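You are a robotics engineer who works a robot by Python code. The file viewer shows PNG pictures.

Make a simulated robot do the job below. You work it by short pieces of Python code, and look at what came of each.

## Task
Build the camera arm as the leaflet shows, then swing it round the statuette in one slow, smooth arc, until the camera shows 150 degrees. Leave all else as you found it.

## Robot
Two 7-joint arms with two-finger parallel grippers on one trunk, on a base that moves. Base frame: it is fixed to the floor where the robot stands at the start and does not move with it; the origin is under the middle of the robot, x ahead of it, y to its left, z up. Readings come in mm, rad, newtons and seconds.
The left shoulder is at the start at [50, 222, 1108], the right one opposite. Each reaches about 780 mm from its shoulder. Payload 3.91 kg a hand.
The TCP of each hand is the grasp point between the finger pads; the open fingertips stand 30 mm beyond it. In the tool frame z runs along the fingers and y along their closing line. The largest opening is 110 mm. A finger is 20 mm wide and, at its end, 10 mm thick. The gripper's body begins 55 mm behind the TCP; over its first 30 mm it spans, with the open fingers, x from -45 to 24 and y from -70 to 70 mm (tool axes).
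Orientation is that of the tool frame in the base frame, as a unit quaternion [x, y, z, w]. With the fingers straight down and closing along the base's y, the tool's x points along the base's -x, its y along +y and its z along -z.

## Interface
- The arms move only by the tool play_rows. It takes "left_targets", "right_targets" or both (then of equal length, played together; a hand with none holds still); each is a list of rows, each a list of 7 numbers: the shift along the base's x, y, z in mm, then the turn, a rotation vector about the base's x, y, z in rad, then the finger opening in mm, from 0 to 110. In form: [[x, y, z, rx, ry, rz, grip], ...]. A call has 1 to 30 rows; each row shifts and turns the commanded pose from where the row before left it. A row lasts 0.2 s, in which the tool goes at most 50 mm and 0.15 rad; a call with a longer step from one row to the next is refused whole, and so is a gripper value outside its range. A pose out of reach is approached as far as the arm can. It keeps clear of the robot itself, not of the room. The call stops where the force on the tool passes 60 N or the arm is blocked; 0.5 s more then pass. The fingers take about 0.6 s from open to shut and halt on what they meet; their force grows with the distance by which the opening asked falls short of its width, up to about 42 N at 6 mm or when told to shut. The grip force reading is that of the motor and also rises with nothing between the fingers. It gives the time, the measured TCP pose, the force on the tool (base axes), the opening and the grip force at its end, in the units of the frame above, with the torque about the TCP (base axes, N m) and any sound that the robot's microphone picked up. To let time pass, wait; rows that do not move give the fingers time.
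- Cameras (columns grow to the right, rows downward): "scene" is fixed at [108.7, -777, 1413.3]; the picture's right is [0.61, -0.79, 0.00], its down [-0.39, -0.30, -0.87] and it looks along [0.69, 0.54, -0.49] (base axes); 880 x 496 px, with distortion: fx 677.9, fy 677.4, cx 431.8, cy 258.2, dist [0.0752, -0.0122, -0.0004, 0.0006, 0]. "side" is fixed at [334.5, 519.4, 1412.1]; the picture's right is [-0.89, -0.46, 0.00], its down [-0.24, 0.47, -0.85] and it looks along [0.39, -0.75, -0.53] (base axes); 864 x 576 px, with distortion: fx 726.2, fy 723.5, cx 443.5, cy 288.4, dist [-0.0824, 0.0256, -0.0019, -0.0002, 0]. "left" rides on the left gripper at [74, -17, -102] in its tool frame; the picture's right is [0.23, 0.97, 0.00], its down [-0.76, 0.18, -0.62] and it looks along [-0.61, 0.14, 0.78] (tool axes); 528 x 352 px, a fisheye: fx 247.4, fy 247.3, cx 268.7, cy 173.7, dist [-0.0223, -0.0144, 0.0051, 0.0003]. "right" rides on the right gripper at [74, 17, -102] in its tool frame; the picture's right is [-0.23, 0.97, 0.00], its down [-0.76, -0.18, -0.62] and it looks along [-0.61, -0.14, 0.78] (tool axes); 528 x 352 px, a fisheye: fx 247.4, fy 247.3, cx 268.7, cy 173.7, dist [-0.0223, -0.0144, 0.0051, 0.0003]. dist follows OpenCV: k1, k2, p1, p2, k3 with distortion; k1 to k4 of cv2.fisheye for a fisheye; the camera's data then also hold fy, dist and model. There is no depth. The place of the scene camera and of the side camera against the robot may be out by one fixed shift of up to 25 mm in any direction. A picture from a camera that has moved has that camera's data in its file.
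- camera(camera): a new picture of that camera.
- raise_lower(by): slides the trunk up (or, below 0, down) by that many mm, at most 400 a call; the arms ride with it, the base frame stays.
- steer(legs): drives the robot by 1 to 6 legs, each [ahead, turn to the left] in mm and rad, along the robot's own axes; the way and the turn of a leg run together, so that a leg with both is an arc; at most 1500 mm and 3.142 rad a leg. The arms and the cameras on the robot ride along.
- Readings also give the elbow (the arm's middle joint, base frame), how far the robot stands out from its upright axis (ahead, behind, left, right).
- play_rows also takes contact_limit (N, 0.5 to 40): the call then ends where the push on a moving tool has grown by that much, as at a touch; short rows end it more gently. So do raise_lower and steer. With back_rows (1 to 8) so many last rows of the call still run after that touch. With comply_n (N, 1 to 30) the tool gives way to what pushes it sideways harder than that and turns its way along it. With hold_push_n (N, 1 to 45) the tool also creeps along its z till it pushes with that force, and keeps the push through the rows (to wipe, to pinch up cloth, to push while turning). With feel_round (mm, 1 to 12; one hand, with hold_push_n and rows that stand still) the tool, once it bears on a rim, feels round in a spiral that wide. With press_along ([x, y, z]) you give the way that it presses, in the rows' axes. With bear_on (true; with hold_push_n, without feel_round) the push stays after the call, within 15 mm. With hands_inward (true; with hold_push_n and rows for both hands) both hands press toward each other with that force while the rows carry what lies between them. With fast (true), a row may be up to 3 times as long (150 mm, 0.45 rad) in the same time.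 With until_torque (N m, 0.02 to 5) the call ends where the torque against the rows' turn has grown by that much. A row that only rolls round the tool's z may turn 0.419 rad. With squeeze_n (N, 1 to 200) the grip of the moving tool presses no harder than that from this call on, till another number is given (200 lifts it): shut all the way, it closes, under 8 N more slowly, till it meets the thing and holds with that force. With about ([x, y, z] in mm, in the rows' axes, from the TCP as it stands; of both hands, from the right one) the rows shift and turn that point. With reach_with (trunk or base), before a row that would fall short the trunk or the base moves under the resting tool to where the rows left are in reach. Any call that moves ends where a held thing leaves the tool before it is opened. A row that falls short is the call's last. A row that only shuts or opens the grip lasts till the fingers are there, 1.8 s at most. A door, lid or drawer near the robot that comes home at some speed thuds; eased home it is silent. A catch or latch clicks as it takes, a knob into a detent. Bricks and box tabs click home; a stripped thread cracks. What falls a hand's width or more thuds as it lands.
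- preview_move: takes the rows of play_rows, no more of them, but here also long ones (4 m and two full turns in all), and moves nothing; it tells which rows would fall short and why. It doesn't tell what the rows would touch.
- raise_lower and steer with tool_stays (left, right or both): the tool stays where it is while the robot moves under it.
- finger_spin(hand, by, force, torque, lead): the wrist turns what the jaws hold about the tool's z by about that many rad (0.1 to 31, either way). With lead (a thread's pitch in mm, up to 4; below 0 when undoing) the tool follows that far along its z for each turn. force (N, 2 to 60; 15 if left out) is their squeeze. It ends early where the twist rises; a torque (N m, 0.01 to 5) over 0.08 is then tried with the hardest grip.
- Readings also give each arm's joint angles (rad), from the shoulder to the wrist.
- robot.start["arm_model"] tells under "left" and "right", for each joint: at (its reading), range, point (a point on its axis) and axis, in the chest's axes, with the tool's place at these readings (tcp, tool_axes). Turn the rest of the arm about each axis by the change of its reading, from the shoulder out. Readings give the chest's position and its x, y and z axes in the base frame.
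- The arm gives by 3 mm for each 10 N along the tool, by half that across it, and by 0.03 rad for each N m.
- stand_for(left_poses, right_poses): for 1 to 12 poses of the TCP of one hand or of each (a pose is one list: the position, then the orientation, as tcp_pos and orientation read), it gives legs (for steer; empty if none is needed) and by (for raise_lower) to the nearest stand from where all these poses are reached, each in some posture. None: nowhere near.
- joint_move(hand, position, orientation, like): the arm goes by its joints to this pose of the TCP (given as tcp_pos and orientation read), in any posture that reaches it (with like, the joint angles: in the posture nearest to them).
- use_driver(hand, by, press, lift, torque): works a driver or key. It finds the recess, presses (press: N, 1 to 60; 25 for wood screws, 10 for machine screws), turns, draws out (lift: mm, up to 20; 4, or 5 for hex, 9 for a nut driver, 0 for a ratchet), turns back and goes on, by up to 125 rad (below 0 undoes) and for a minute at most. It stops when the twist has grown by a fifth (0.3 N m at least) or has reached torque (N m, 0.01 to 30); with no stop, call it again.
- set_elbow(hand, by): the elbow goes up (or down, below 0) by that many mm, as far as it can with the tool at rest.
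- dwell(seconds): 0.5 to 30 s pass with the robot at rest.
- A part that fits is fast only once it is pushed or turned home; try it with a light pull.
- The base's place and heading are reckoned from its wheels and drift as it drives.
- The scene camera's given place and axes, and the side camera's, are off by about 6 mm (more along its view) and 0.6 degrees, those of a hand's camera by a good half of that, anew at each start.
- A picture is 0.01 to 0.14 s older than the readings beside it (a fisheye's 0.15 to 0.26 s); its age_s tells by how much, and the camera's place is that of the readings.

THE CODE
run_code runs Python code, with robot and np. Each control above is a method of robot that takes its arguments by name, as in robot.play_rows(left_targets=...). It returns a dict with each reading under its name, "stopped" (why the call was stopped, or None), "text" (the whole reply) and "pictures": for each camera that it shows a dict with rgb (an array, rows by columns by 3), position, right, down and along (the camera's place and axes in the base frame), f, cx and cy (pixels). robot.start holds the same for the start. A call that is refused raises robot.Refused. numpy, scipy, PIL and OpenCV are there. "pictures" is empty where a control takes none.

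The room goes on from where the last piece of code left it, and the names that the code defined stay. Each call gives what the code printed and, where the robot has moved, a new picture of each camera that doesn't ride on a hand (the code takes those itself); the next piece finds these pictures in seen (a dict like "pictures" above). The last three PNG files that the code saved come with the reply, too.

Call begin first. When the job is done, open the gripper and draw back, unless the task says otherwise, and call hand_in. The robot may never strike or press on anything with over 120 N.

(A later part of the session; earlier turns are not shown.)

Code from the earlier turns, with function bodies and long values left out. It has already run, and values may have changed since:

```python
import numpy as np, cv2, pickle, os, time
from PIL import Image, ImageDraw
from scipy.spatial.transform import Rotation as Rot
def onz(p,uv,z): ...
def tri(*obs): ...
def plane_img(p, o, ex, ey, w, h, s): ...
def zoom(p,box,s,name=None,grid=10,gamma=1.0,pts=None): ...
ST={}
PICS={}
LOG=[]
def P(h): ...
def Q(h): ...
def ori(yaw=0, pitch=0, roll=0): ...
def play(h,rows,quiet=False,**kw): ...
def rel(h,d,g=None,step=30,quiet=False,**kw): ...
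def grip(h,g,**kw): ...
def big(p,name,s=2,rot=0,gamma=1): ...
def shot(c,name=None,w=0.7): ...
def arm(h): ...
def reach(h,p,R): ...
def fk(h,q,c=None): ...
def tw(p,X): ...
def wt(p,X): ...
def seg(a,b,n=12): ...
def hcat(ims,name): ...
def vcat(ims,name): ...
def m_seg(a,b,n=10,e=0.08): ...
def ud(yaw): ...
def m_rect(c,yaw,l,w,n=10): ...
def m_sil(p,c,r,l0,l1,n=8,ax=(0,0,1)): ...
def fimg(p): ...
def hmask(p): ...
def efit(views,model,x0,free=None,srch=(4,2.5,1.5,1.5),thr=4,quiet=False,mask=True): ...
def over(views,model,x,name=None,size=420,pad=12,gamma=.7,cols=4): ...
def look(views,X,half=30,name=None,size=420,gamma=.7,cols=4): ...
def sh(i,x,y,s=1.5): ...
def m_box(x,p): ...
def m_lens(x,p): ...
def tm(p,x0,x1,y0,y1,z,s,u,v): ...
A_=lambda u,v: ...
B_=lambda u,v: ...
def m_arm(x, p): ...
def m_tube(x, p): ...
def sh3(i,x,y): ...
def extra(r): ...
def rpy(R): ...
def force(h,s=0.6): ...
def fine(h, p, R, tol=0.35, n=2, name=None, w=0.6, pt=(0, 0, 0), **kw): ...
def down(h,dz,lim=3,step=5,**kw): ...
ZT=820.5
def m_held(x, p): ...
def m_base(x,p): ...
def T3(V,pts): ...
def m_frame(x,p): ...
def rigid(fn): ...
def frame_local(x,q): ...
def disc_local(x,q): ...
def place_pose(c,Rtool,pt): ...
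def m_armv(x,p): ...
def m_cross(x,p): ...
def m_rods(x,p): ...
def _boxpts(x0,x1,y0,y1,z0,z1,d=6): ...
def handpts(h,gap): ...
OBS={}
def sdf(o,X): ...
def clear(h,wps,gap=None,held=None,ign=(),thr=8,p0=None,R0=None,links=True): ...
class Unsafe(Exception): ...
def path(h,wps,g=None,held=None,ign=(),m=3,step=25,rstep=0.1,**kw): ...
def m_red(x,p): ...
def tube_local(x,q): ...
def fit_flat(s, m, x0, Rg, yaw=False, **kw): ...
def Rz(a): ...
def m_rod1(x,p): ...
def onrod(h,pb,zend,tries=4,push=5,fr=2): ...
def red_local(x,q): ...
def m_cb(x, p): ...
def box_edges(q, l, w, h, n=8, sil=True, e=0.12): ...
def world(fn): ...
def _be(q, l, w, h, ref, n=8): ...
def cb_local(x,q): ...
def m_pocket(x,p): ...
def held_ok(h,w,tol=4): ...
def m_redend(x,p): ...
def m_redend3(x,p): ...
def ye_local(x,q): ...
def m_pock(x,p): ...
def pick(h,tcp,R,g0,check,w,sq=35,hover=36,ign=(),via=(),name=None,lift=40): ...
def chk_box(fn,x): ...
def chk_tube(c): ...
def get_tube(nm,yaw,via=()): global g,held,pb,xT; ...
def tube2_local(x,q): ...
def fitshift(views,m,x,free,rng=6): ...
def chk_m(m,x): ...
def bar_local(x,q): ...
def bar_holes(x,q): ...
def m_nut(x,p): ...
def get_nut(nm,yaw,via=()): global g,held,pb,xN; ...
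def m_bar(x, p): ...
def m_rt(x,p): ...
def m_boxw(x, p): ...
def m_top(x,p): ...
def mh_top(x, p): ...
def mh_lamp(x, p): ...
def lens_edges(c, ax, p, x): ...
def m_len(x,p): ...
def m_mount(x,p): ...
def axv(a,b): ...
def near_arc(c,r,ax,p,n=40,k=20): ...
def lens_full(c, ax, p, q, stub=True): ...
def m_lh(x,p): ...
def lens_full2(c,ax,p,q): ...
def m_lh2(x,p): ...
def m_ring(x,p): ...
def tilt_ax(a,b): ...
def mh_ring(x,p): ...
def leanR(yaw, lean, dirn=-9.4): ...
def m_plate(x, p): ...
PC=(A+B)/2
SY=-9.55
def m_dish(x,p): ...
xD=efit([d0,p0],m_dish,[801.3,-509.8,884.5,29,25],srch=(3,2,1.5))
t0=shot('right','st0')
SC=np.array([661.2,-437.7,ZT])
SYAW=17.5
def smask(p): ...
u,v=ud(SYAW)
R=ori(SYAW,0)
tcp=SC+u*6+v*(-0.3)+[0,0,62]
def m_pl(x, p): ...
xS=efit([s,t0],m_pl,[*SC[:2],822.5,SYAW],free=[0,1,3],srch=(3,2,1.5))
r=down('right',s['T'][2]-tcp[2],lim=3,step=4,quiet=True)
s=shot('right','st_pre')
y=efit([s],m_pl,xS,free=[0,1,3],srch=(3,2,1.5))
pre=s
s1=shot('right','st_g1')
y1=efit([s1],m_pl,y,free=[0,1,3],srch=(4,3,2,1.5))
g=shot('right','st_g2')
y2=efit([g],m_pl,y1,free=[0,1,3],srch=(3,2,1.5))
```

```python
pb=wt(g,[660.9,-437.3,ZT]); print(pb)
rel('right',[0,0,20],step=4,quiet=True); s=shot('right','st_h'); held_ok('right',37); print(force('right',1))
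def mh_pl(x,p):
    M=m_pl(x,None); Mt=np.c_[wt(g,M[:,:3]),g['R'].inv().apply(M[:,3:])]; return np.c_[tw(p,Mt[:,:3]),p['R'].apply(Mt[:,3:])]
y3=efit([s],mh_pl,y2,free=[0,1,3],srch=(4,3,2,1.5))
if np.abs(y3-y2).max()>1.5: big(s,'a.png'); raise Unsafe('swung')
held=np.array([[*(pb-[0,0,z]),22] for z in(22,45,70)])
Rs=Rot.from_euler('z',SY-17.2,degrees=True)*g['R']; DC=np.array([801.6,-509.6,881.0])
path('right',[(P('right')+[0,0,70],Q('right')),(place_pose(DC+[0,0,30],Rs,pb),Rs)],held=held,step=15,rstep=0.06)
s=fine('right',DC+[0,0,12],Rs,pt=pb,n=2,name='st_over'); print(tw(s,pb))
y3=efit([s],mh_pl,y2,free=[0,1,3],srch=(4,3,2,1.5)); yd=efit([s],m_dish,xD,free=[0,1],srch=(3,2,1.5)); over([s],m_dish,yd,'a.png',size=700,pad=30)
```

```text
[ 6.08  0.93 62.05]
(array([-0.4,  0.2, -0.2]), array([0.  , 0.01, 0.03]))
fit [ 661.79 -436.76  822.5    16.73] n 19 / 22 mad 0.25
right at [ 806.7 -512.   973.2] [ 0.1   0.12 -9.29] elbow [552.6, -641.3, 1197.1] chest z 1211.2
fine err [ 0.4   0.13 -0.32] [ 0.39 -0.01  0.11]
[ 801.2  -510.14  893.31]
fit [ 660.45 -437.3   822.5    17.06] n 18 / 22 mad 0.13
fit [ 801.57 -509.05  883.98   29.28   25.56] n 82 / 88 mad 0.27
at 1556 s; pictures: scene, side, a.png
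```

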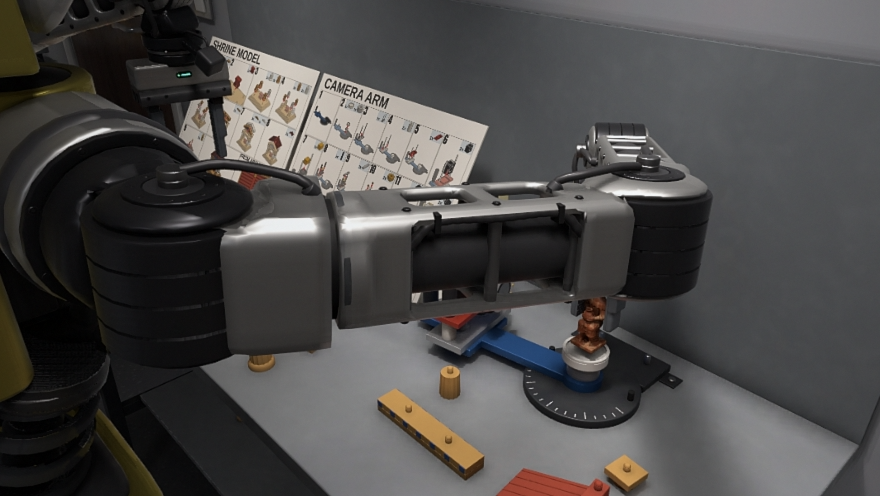

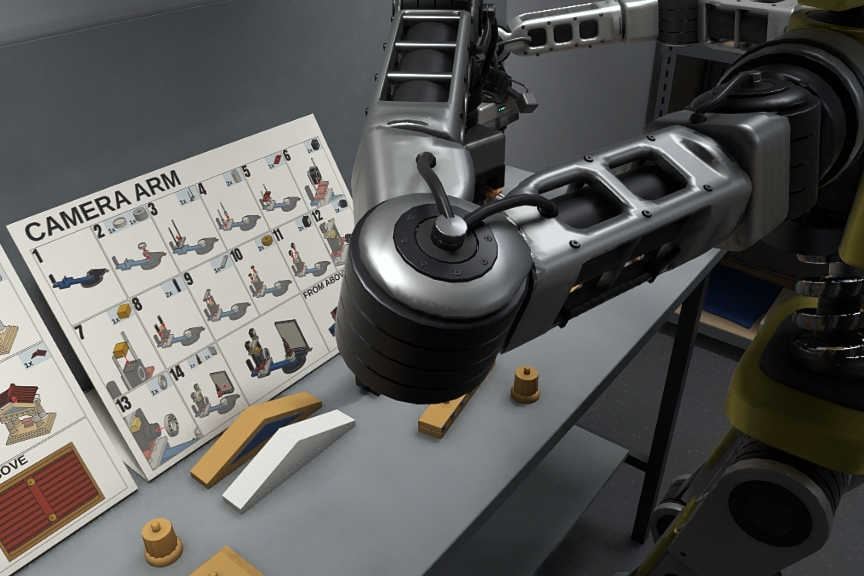

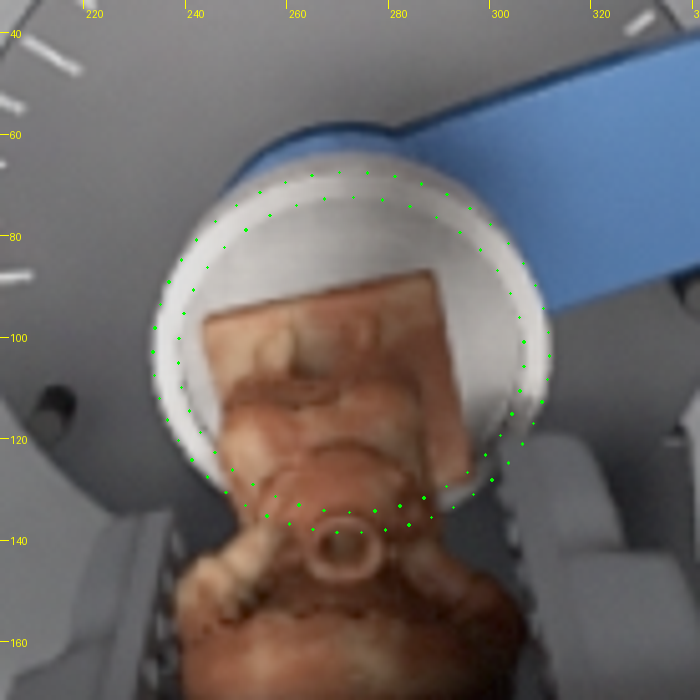

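```python
rel('right',[0.3,1.0,-6],step=2,contact_limit=2,quiet=True); s=shot('right'); print(tw(s,pb))
r=down('right',9,lim=2,step=0.8); s=shot('right','st_set'); print(tw(s,pb),ST['right_wrist_force'])
y3=efit([s],mh_pl,y2,free=[0,1,3],srch=(4,3,2,1.5)); over([s],m_dish,yd,'a.png',size=700,pad=30)
```

```text
[ 801.53 -509.28  887.03]
   >> stopped in row 11 (right hand): the force on the tool changed by as much as was asked; the commanded pose now lies on the row's line, as far along as the tool got
right p [ 806.9 -510.   943.1] rpy [-0.45 -0.15 -9.29] F [-0.6, -0.4, -0.2] T [0.02, 0.0, 0.05] gap 37.2 gf 14.7 t 1561.0 STOP stopped in row 11 (right hand): the force on the tool changed by as much as was asked; the commanded pose now lies on the row's line, as far along as the tool got
[ 801.54 -509.3   881.15] [0.7, -0.9, -1.2]
fit [ 660.37 -437.31  822.5    16.83] n 18 / 22 mad 0.17
at 1562 s; pictures: scene, side, a.png
```

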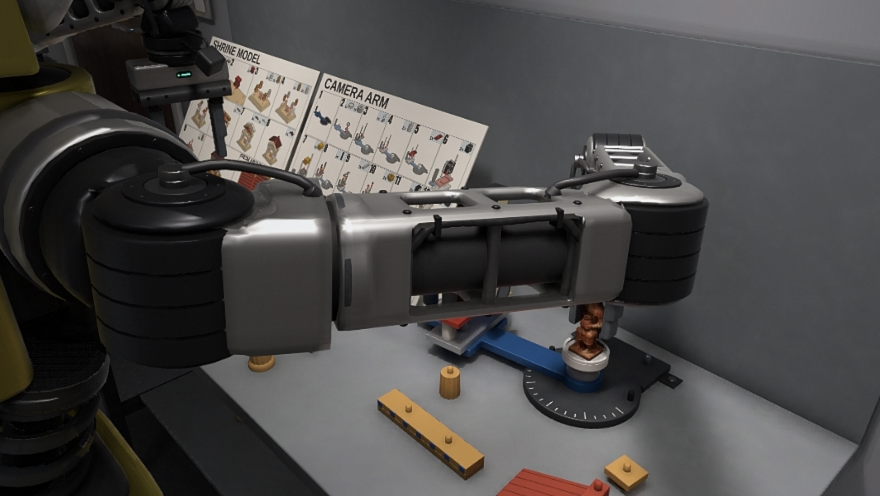

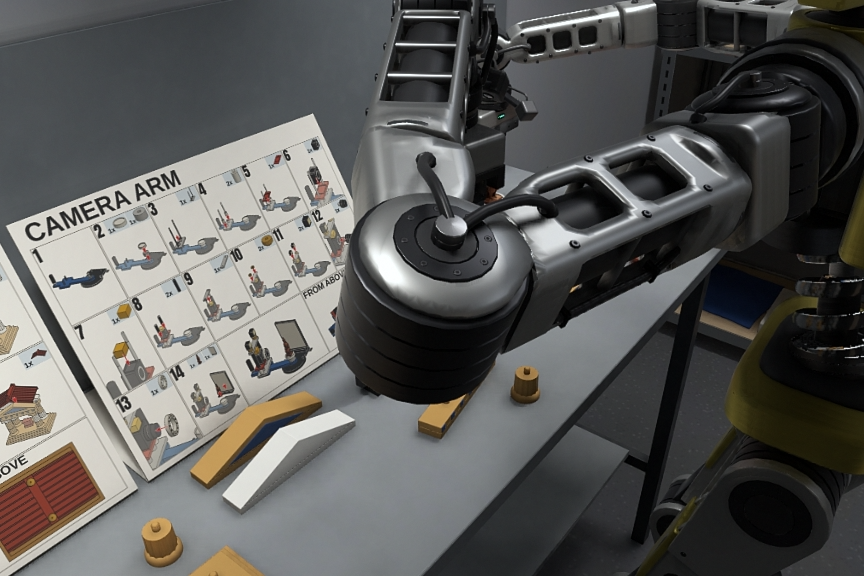

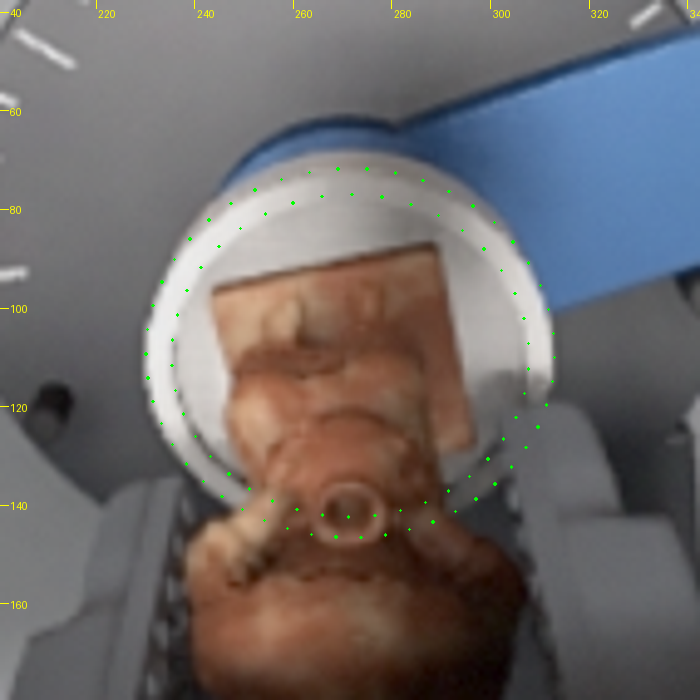

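```python
play('right',[[0,0,0,0,0,0,g_] for g_ in (36,38.5,41.5,45,50,58)],squeeze_n=200)
s=shot('right','st_rel',w=1.5)
rel('right',[0,0,85],step=10,contact_limit=2)
s2=shot('right','st_up')
OBS['statue']=('cyl',804,-510,24,983)
hcat([zoom(s,[200,60,340,250],3.6,gamma=.6),zoom(s2,[200,20,340,210],3.6,gamma=.6)],'a.png')
```

```text
right p [ 807.  -510.3  943. ] rpy [-0.45 -0.15 -9.4 ] F [1.1, 0.5, -0.3] T [0.0, -0.01, 0.02] gap 58.3 gf 0.2 t 1563.4 
right p [ 806.8 -509.9 1027.1] rpy [-0.45 -0.15 -9.4 ] F [-0.7, 0.1, -0.6] T [0.0, 0.01, 0.01] gap 58.3 gf 0.0 t 1568.8
at 1569 s; pictures: scene, side, a.png
```

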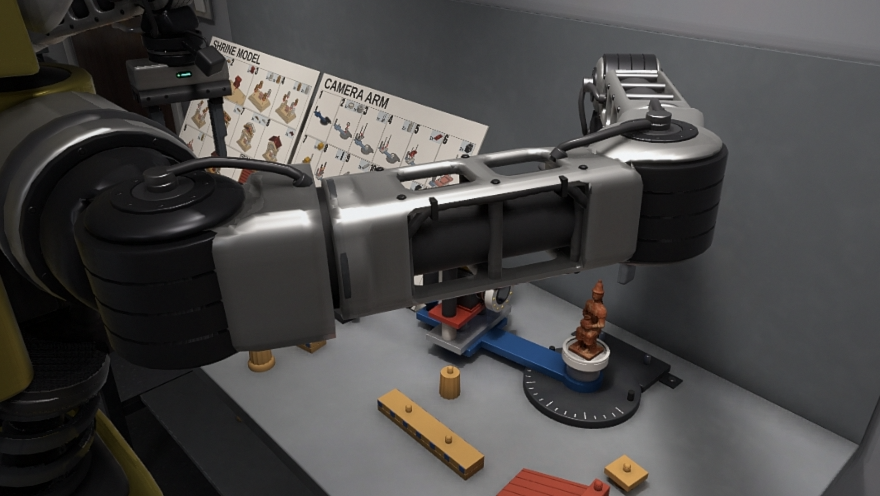

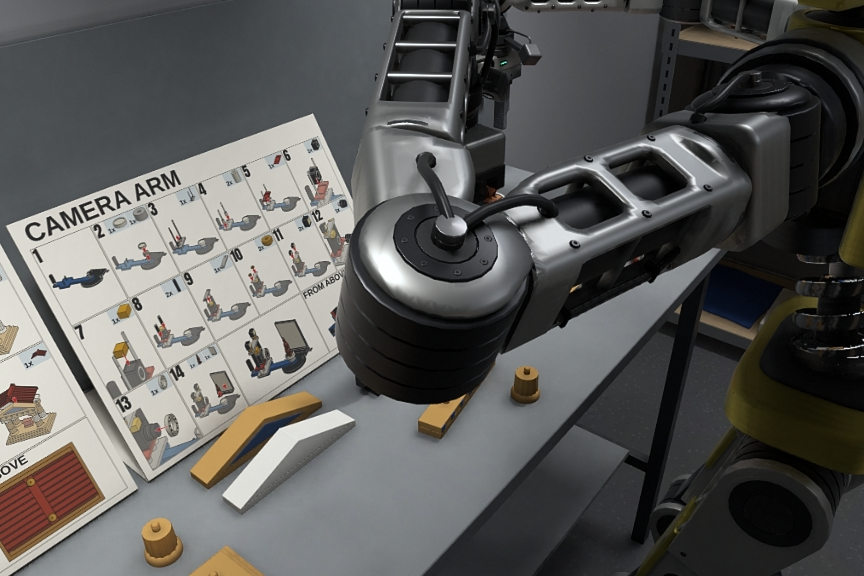

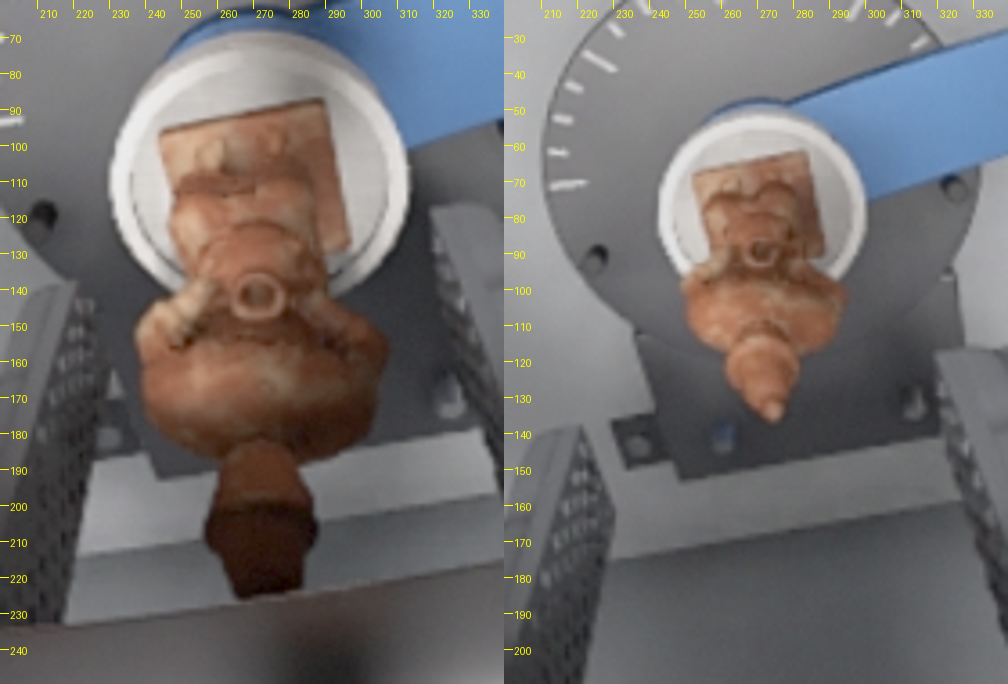

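```python
print([ (k,v) for k,v in ST.items() if 'stand' in k or 'trunk' in k])
Rb=ori(-90+SY,0)
for z in (1000,1030):
    print(reach('right',np.array([PC[0],PC[1],z]),Rb))
r=robot.stand_for(right_poses=[[PC[0],PC[1],1000,*Rb.as_quat()],[PC[0],PC[1],1040,*Rb.as_quat()],[742,-105,990,*Rb.as_quat()]]); print(r['text'] if isinstance(r,dict) else r)
print(fk('right',ST['right_joint angles'])[2])
print([l for l in LOG if 'scanner' in l.lower()][:1])
```

```text
[('trunk travel left (down, up)', [-453.0, 29.0]), ('stands out', [599.0, 293.0, 577.0, 417.0])]
(False, 'right hand would fall short: row 1 (row 1: the arm is stretched; short by 6.0 mm and 0.087 rad; no clear posture reaches the last pose from here; it does with the base 100.0 mm ahead and 0.0 to the left; it does with the tool turned by [-0.035, -0.262, 0.0] rad about the base axes; with reach_with the robot looks for a place from which the rows are in reach)')
(False, 'right hand would fall short: row 1 (row 1: the arm is stretched; short by 6.0 mm and 0.087 rad; no clear posture reaches the last pose from here; it does with the base 100.0 mm ahead and 0.0 to the left; it does with the tool turned by [-0.035, -0.262, 0.0] rad about the base axes; with reach_with the robot looks for a place from which the rows are in reach)')
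legs: [[0.0, 0.785], [-106.1, 0.0], [0.0, 0.262]]
by: 0.0
[[ 316.48 -401.86 1211.2 ]
 [ 305.93 -465.39 1211.2 ]
 [ 375.01 -521.86 1214.43]
 [ 548.94 -638.11 1221.33]
 [ 638.38 -608.25 1220.48]
 [ 806.72 -508.17 1216.8 ]
 [ 806.67 -508.64 1161.8 ]]
["clock: 206.2\nleft_tcp_pos: [723.4, -3.1, 1140.1]\nleft_orientation: [0.0, 1.0, 0.0, -0.004]\nleft_wrist_force: [-0.2, -0.2, 0.5]\nleft_torque: [-0.02, -0.01, 0.02]\nleft_finger_gap: 110.2\nleft_grip_force: 0.1\nleft_joint angles: [1.861, 1.15, -1.461, 1.908, -1.321, 1.885, -2.175]\nleft_elbow: [551.2, 210.1, 1240.2]\nright_tcp_pos: [650.9, -591.9, 1139.5]\nright_orientation: [0.174, 0.985, 0.002, 0.003]\nright_wrist_force: [0.1, 0.8, 0.5]\nright_torque: [0.02, -0.03, -0.04]\nright_finger_gap: 109.9\nright_grip_force: 0.0\nright_joint angles: [1.761, 1.063, -1.361, 1.827, -1.379, 1.901, -2.15]\nright_elbow: [420.5, -737.3, 1230.4]\ntrunk travel left (down, up): [-438.0, 44.0]\nrobot x, y, heading: [295.0, -241.6, -0.166]\nstands out: [458.0, 293.0, 550.0, 539.0]\nchest position: [292.8, -238.5, 1196.5]\nchest axes: [[0.9865, -0.1638, 0.0], [0.1638, 0.9865, 0.0], [0.0, 0.0, 1.0]]\nstops so far: 1\nstopped in leg 1: the robot was blocked (the scanner: something stands in the base's way); the commanded pose is now the measured one"]
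at 1569 s; pictures: scene, side
```

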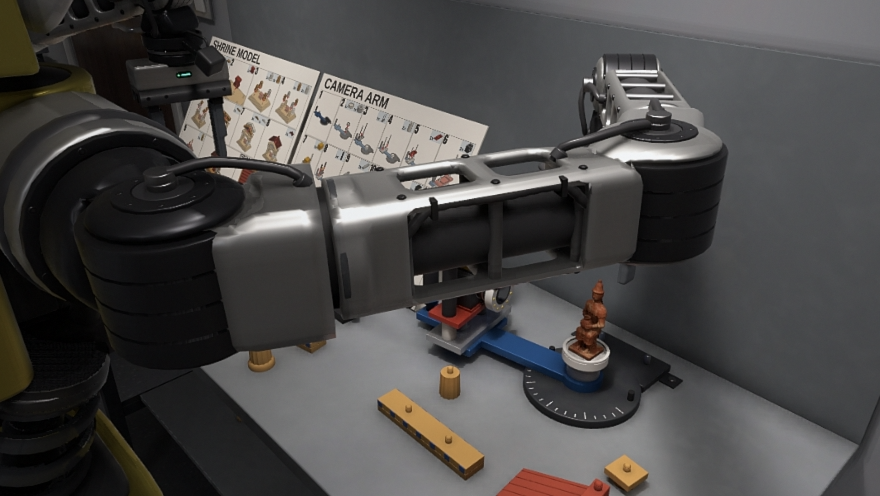

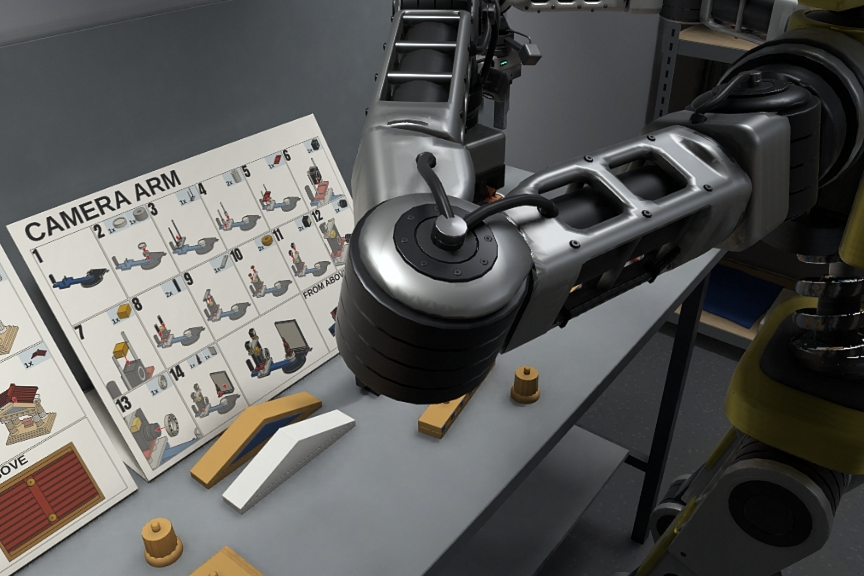

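```python
print([k for k in robot.start.keys()])
s0=robot.start['pictures']
hcat([Image.fromarray(s0['scene']['rgb']),Image.fromarray(s0['side']['rgb'])],'a.png')
hcat([zoom(PICS['ho_r0'],[0,40,220,280],3.5,gamma=.5,grid=20),zoom(PICS['lm_1'],[340,40,528,280],3.5,gamma=.5,grid=20)],'b.png')
```

```text
['stopped', 'text', 'clock', 'left_tcp_pos', 'left_orientation', 'left_wrist_force', 'left_torque', 'left_finger_gap', 'left_grip_force', 'left_joint angles', 'left_elbow', 'right_tcp_pos', 'right_orientation', 'right_wrist_force', 'right_torque', 'right_finger_gap', 'right_grip_force', 'right_joint angles', 'right_elbow', 'trunk travel left (down, up)', 'robot x, y, heading', 'stands out', 'chest position', 'chest axes', 'pictures', 'arm_model']
at 1569 s; pictures: a.png, b.png
```

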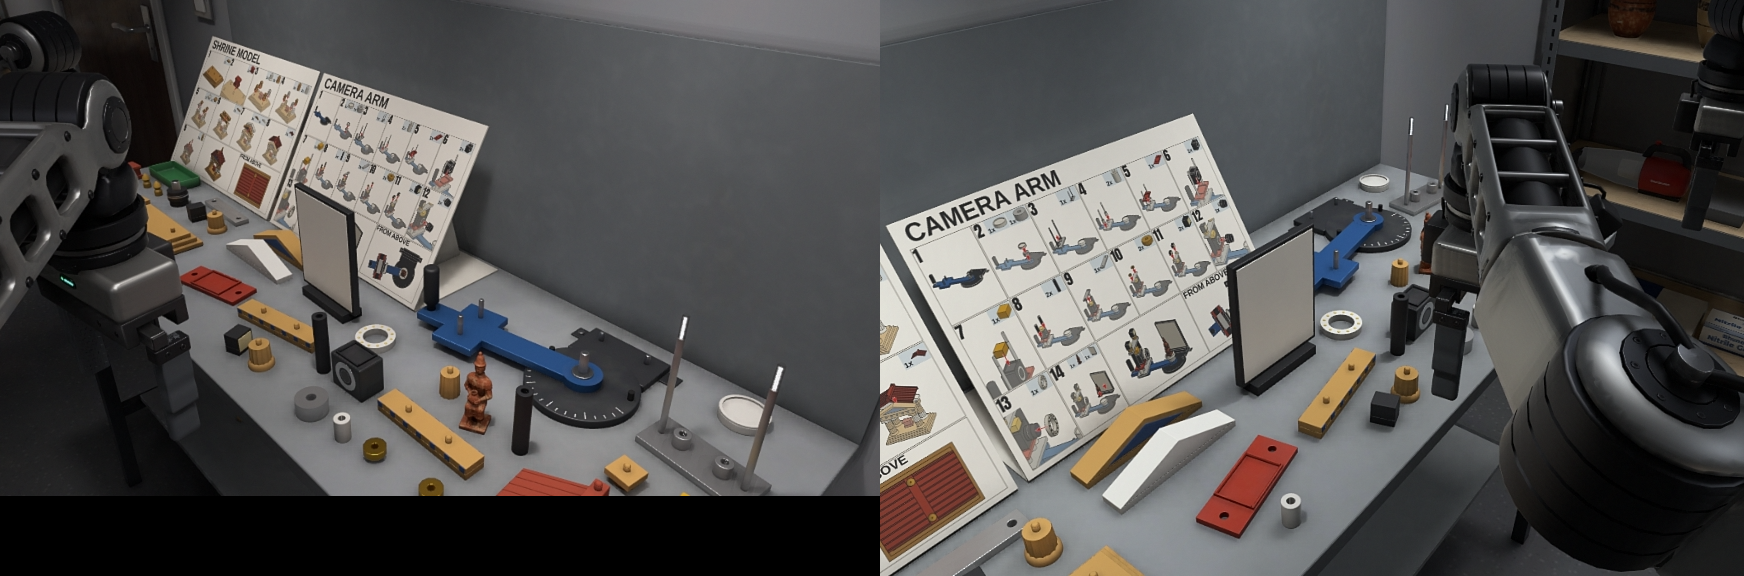

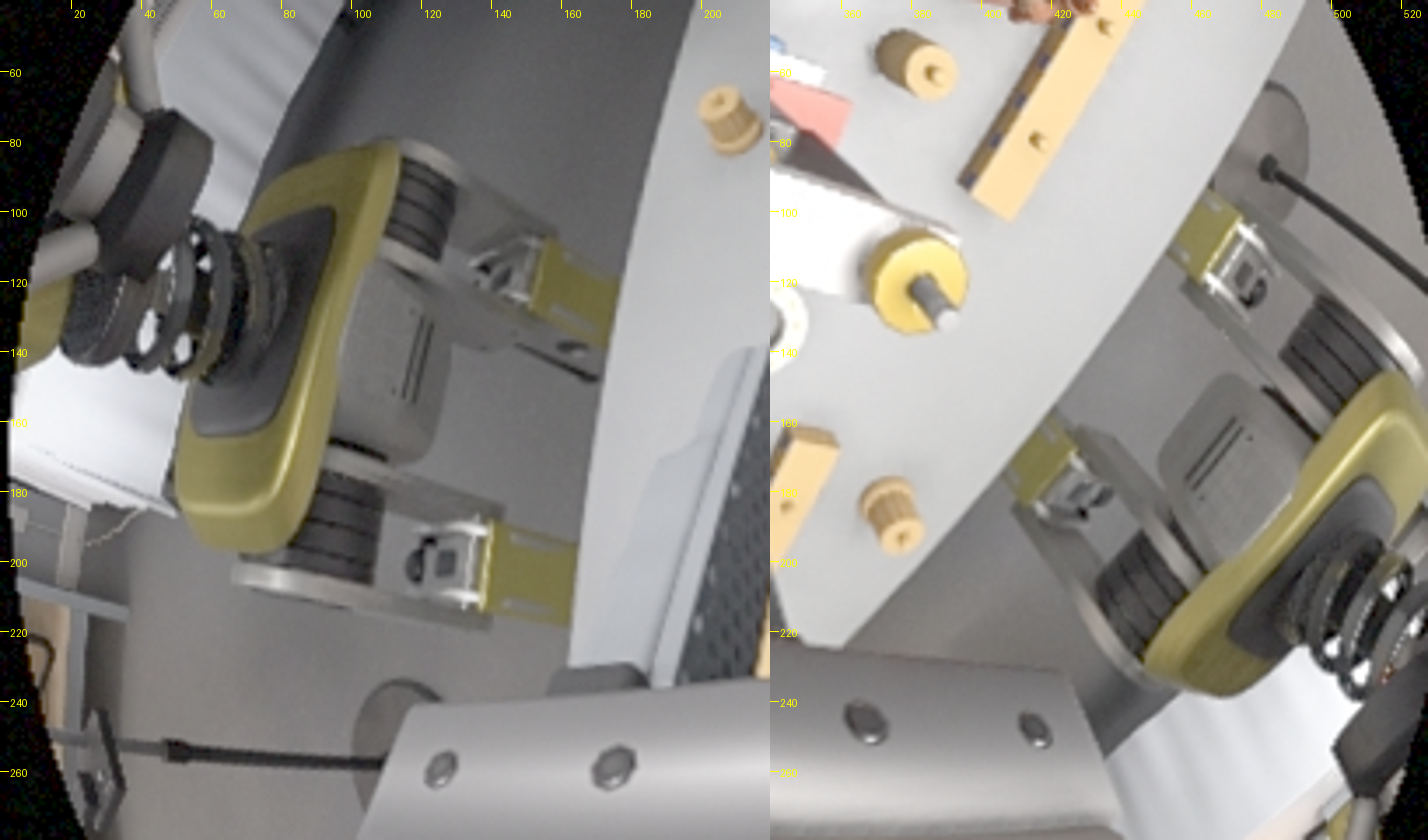

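```python
path('right',[(np.array([770,-530,1075.]),ori(-30,0)),(np.array([650,-620,1080.]),ori(-60,0))],g=60)
Rv=ori(-90,15,180)  # camera toward -y side; look back under? test several
Rv=ori(265,0)
path('left',[(np.array([540,180,1050.]),ori(120,0)),(np.array([470,300,960.]),ori(200,0)),(np.array([450,330,850.]),ori(262,10))],g=60)
w0=shot('left','under0'); big(w0,'a.png',gamma=.6); arm('left')
```

```text
right at [ 649.9 -620.5 1080.1] [ -0.31   0.08 -60.  ] elbow [397.9, -747.2, 1231.2] chest z 1211.2
left at [450.4 328.2 850. ] [ -0.03 -10.01 -98.06] elbow [256.7, 244.4, 1218.3] chest z 1210.1
left q [1.461, 2.203, -2.154, 1.628, -1.363, 1.0, 0.885] elbow [256.7, 244.4, 1218.3] chest [294.2, -238.5, 1210.1] base [295.0, -241.6, -0.166]
at 1580 s; pictures: scene, side, a.png
```

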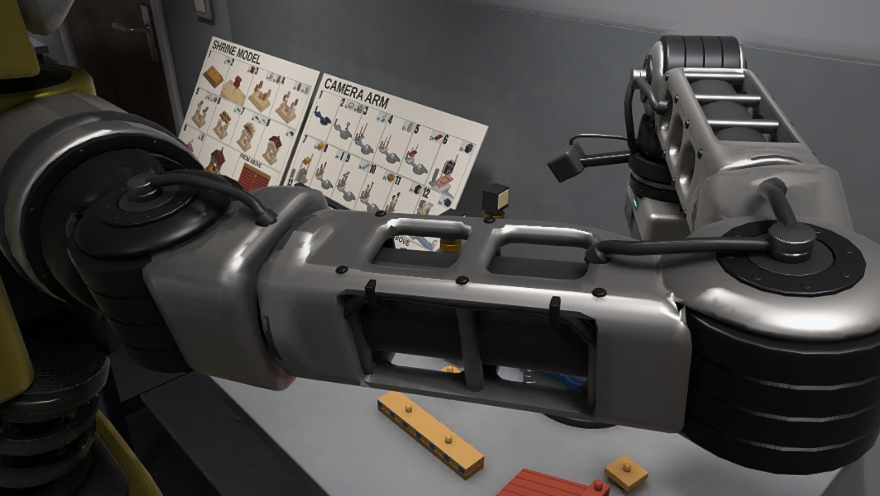

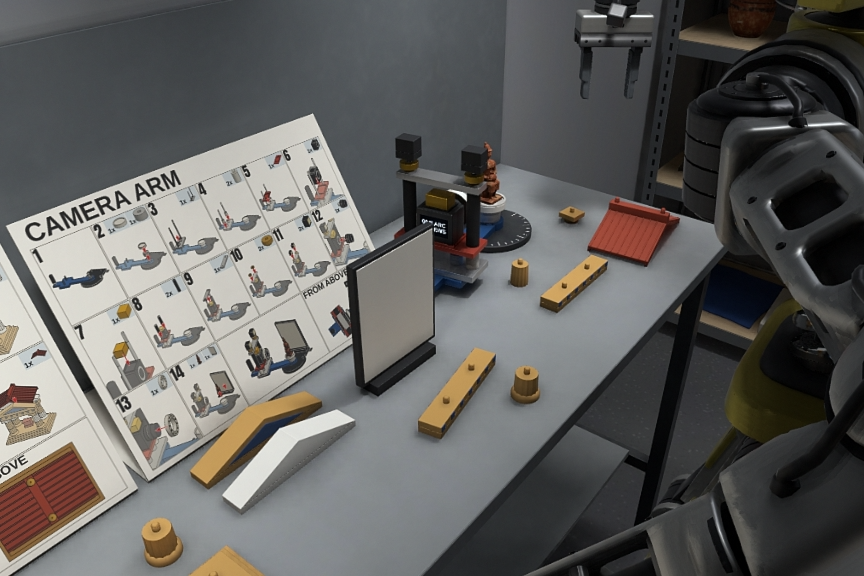

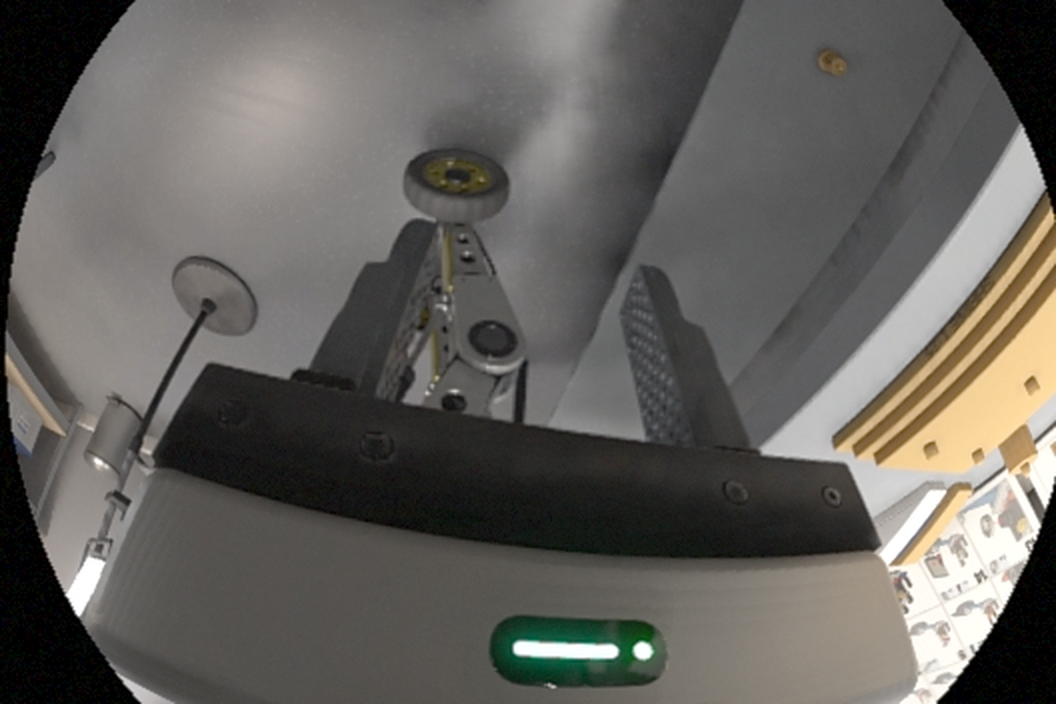

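```python
zoom(seen['side'],[405,195,475,255],12,'b.png')
path('left',[(np.array([470,200,800.]),ori(262,25))],g=100)
w1=shot('left','under1'); big(w1,'a.png',gamma=.6); arm('left')
```

```text
left at [467.5 201.7 802. ] [ -0.25 -24.9  -97.92] elbow [294.3, 258.3, 1193.4] chest z 1214.1
left q [1.607, 2.066, -2.482, 1.763, -1.253, 0.881, 1.011] elbow [294.3, 258.3, 1193.4] chest [293.0, -238.5, 1214.0] base [295.0, -241.6, -0.166]
at 1583 s; pictures: scene, side, b.png, a.png
```

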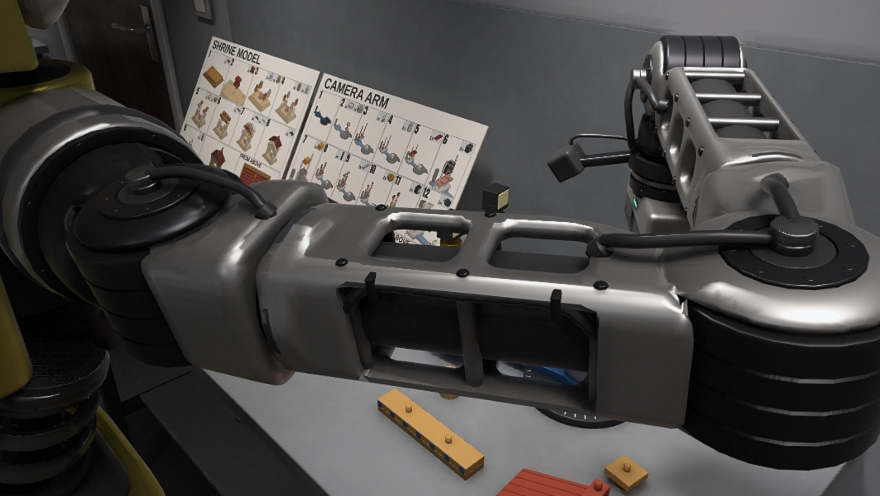

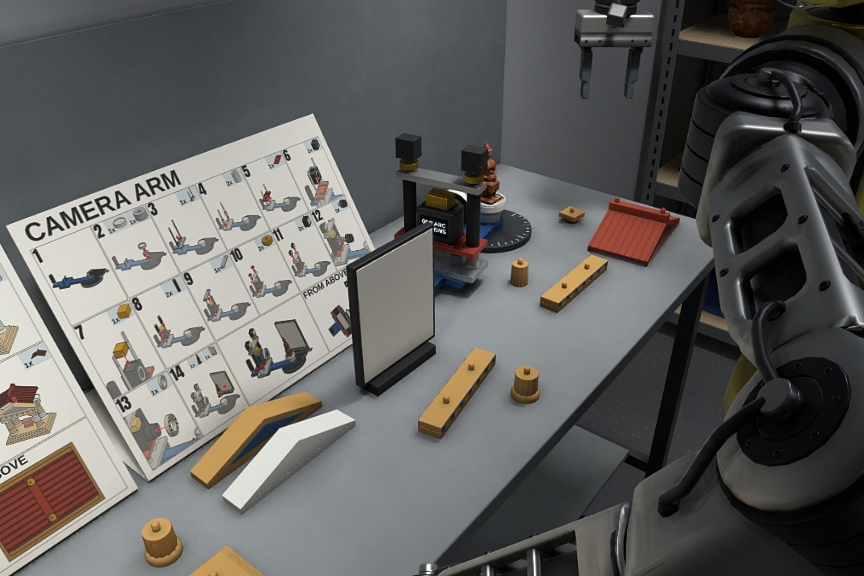

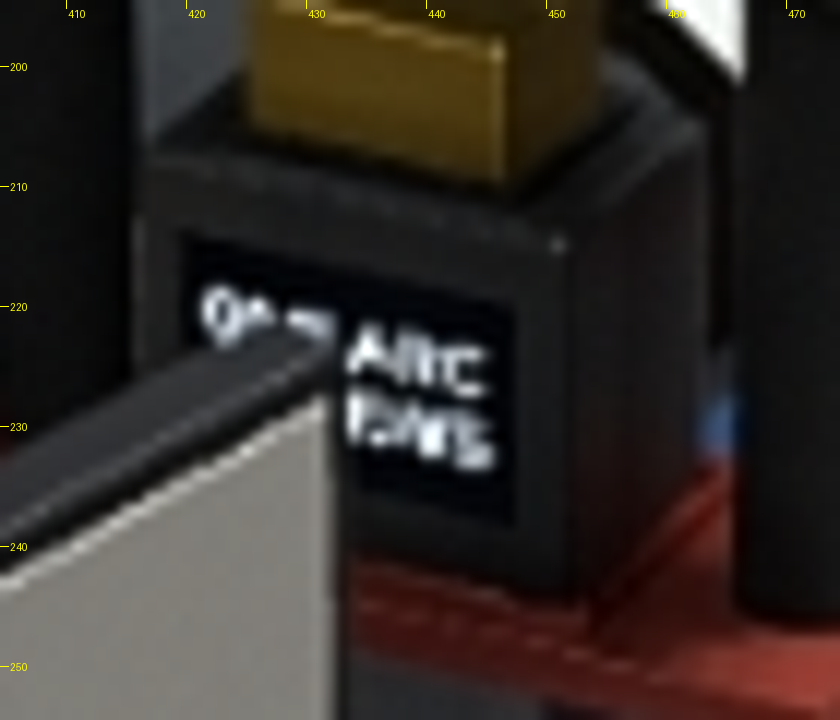

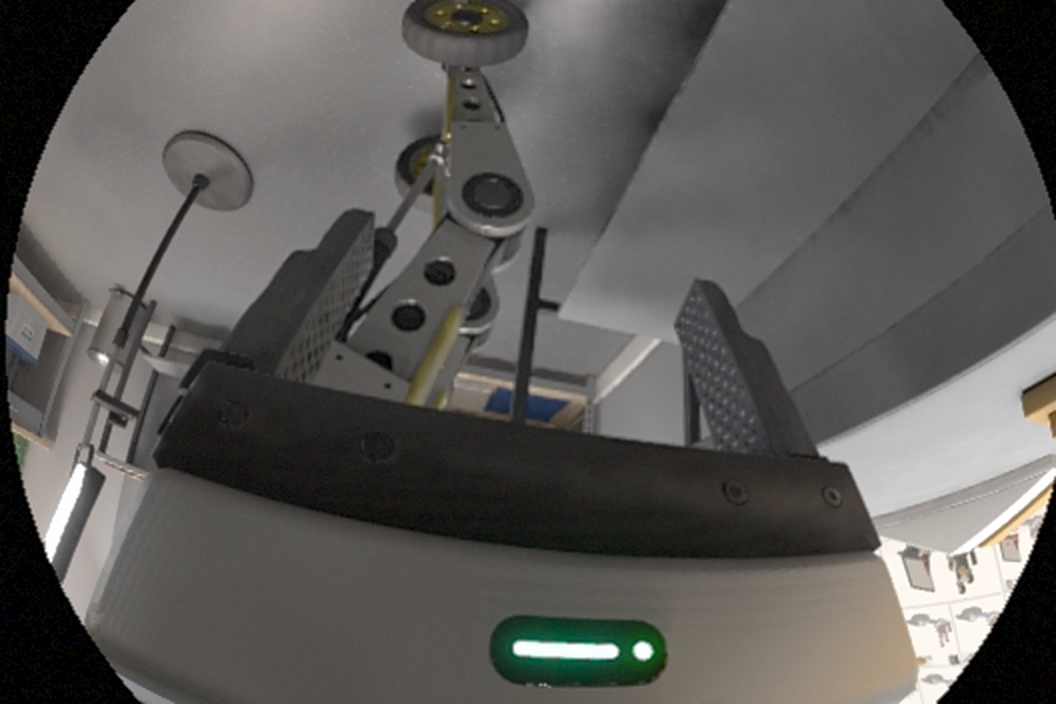

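```python
def body(X):
    b=ST['robot x, y, heading']; uu,vv=ud(np.degrees(b[2])); d=np.array(X)-[b[0],b[1],0]; return np.array([d@uu,d@vv,d[2]])
for nm,a,b in [('wheel',[229,88],[233,9]),('knee',[246,170],[246,97])]:
    X,e=tri((w0,a),(w1,b)); print(nm,body(X),e)
sd=seen['side']
X,e=tri((w1,[279.5,156]),(sd,[629,450])); print('shelf corner',body(X),e); zs=X[2]
print('shelf edge',[body(onz(w1,q,zs)) for q in([360,4],[308,104])])
print('leg foot',body(onz(w1,[270.5,115],0)),'lamp stand',body(onz(w1,[103,85],10)),body(onz(w1,[126,97],10)),'far wheel',body(onz(w1,[211,83],110)))
print('knee front',[body(tri((w0,[263,174]),(w1,[267,102]))[0])])
```

```text
wheel [-26.9  197.4  104.28] [1.7, 1.7]
knee [ 83.07 215.79 519.42] [0.5, 0.5]
shelf corner [ 315.36 -492.74  194.94] [8.1, 8.1]
shelf edge [array([314.74, 376.02, 194.94]), array([322.78, -79.14, 194.94])]
leg foot [ 237.9  -420.63    0.  ] lamp stand [-755.89 -393.28   10.  ] [-608.85 -477.33   10.  ] far wheel [ -71.93 -168.59  110.  ]
knee front [array([123.41, 237.02, 540.71])]
at 1583 s; pictures: none, as the robot has not moved
```

```python
path('left',[(np.array([460,290,900.]),ori(250,10)),(np.array([500,250,1020.]),ori(180,0)),(np.array([600,100,1080.]),ori(100,0)),(np.array([690,-100,1070.]),ori(0,10))],g=60)
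k0=shot('left','bd0')
path('left',[(np.array([745,-100,1075.]),ori(80,0))],g=60)
k1=shot('left','bd1')
path('left',[(np.array([770,-105,1075.]),ori(170,0))],g=60)
k2=shot('left','bd2')
path('left',[(np.array([745,-100,1075.]),ori(260,0))],g=60)
k3=shot('left','bd3')
vcat([hcat([Image.fromarray(p['rgb']).resize((792,528),Image.LANCZOS) for p in q],None) for q in((k0,k1),(k2,k3))],'a.png')
```

```text
left at [ 691.9 -100.5 1068.6] [  0.33 -10.1    0.2 ] elbow [598.1, 170.1, 1183.2] chest z 1207.8
left at [ 746.1 -100.8 1074.9] [-0.41  0.04 79.7 ] elbow [619.1, 150.6, 1199.8] chest z 1213.4
left at [ 769.6 -106.2 1074.5] [  0.24  -0.1  170.6 ] elbow [627.3, 135.9, 1202.4] chest z 1218.3
left at [ 744.9  -98.8 1074.5] [   0.      0.   -100.23] elbow [616.6, 152.9, 1193.8] chest z 1218.3
at 1607 s; pictures: scene, side, a.png
```

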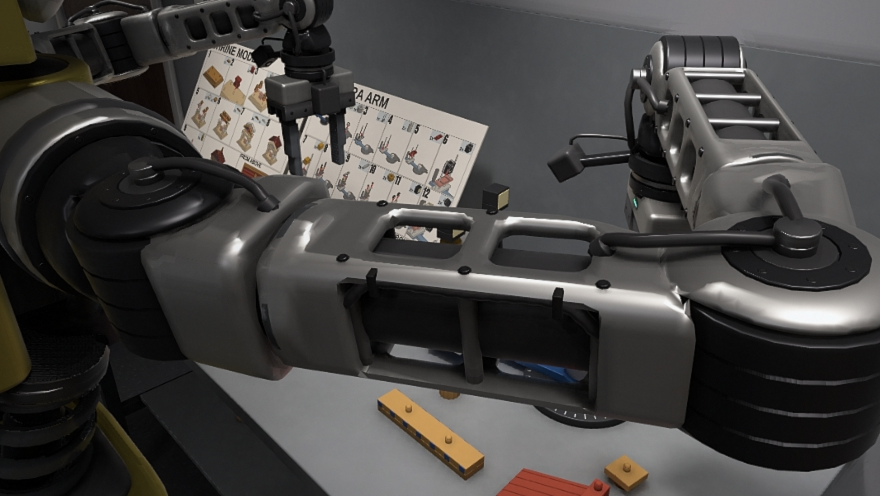

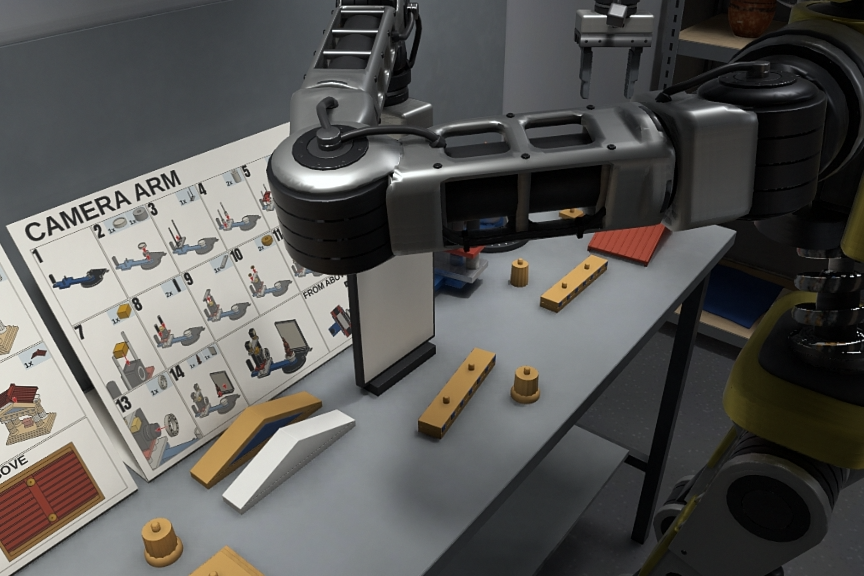

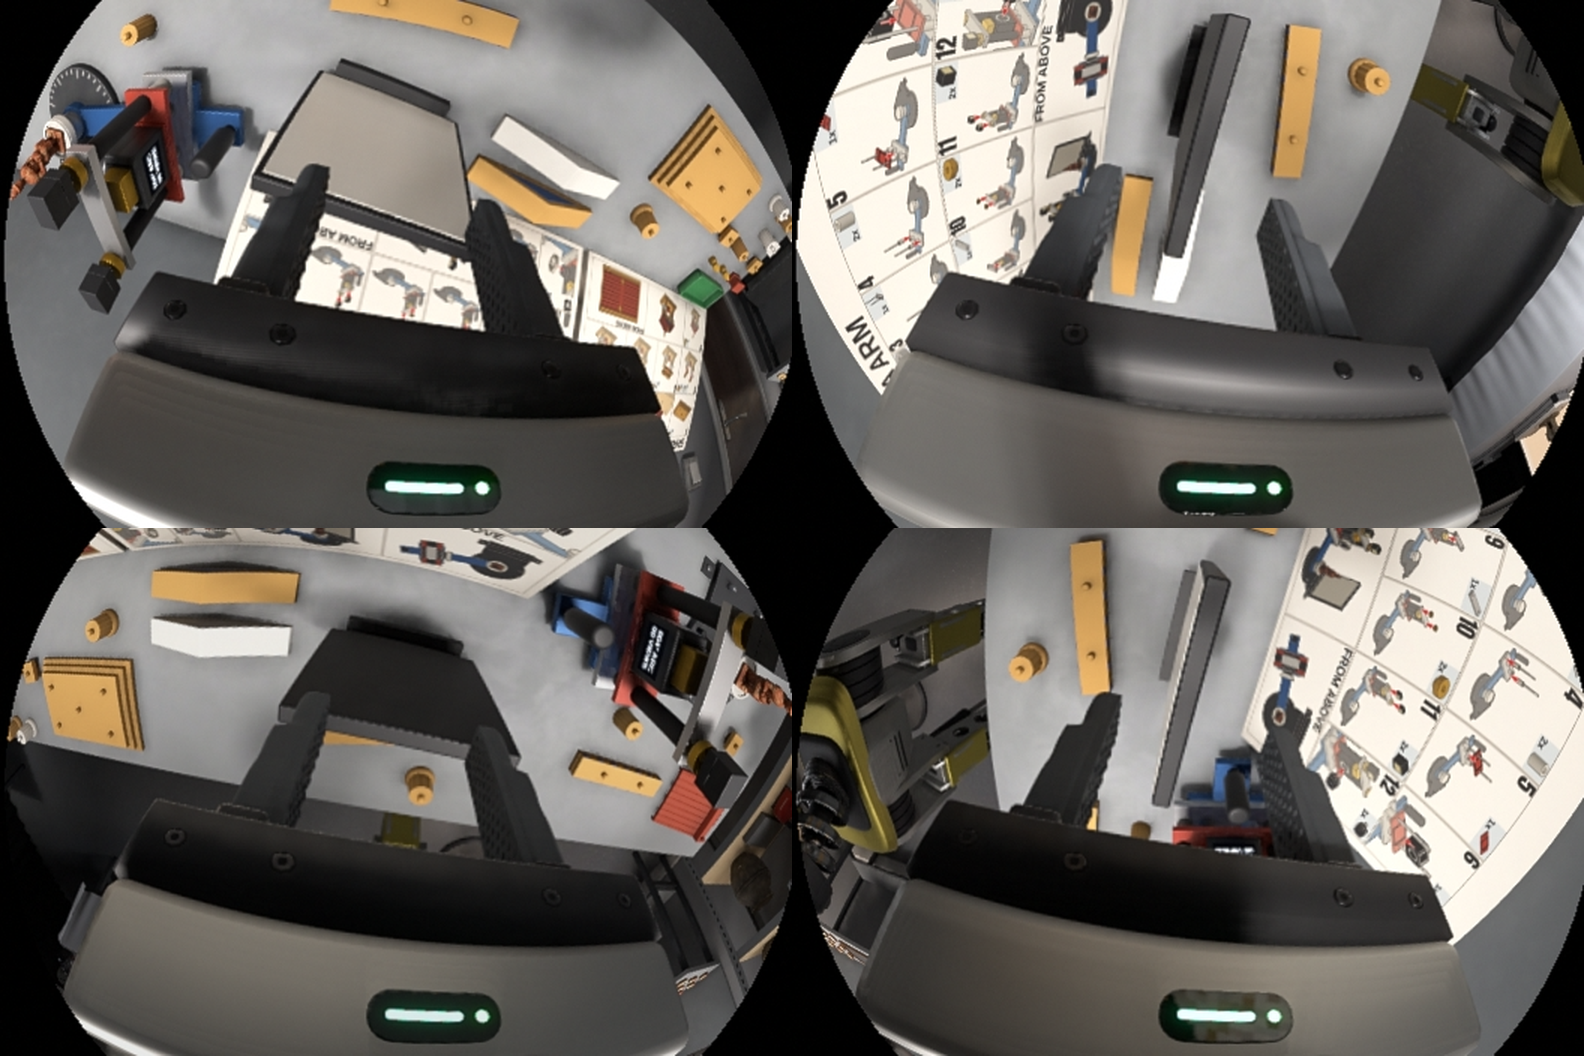

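```python
K=[k0,k1,k2,k3]
print(onz(k1,[[(1212-792)/1.5,14/1.5],[(1237-792)/1.5,13/1.5],[(1166-792)/1.5,254/1.5],[(1182-792)/1.5,257/1.5]],1008))
print(tri((k1,[(1224-792)/1.5,15/1.5]),(k3,[(1163-792)/1.5,(805-528)/1.5])),tri((k1,[(1174-792)/1.5,255/1.5]),(k3,[(1216-792)/1.5,(578-528)/1.5])))
def disp(p,ang,s=12,name=None):
    a,b=ud(ang); c=np.array([801.3,-509.8,922.3])+a*196.3
    return Image.fromarray(plane_img(p,c-b*32+[0,0,28],b,[0,0,-1],64,56,s))
hcat([disp(k0,90.6,8),disp(k2,90.6,8),disp(k3,90.6,8)],'b.png')
```

```text
[[ 741.09 -176.82 1008.  ]
 [ 730.35 -178.25 1008.  ]
 [ 758.81  -45.3  1008.  ]
 [ 749.5   -43.54 1008.  ]]
(array([ 733.33, -176.78, 1003.46]), [2.2, 2.2]) (array([ 754.14,  -40.97, 1003.05]), [0.2, 0.2])
at 1607 s; pictures: b.png
```

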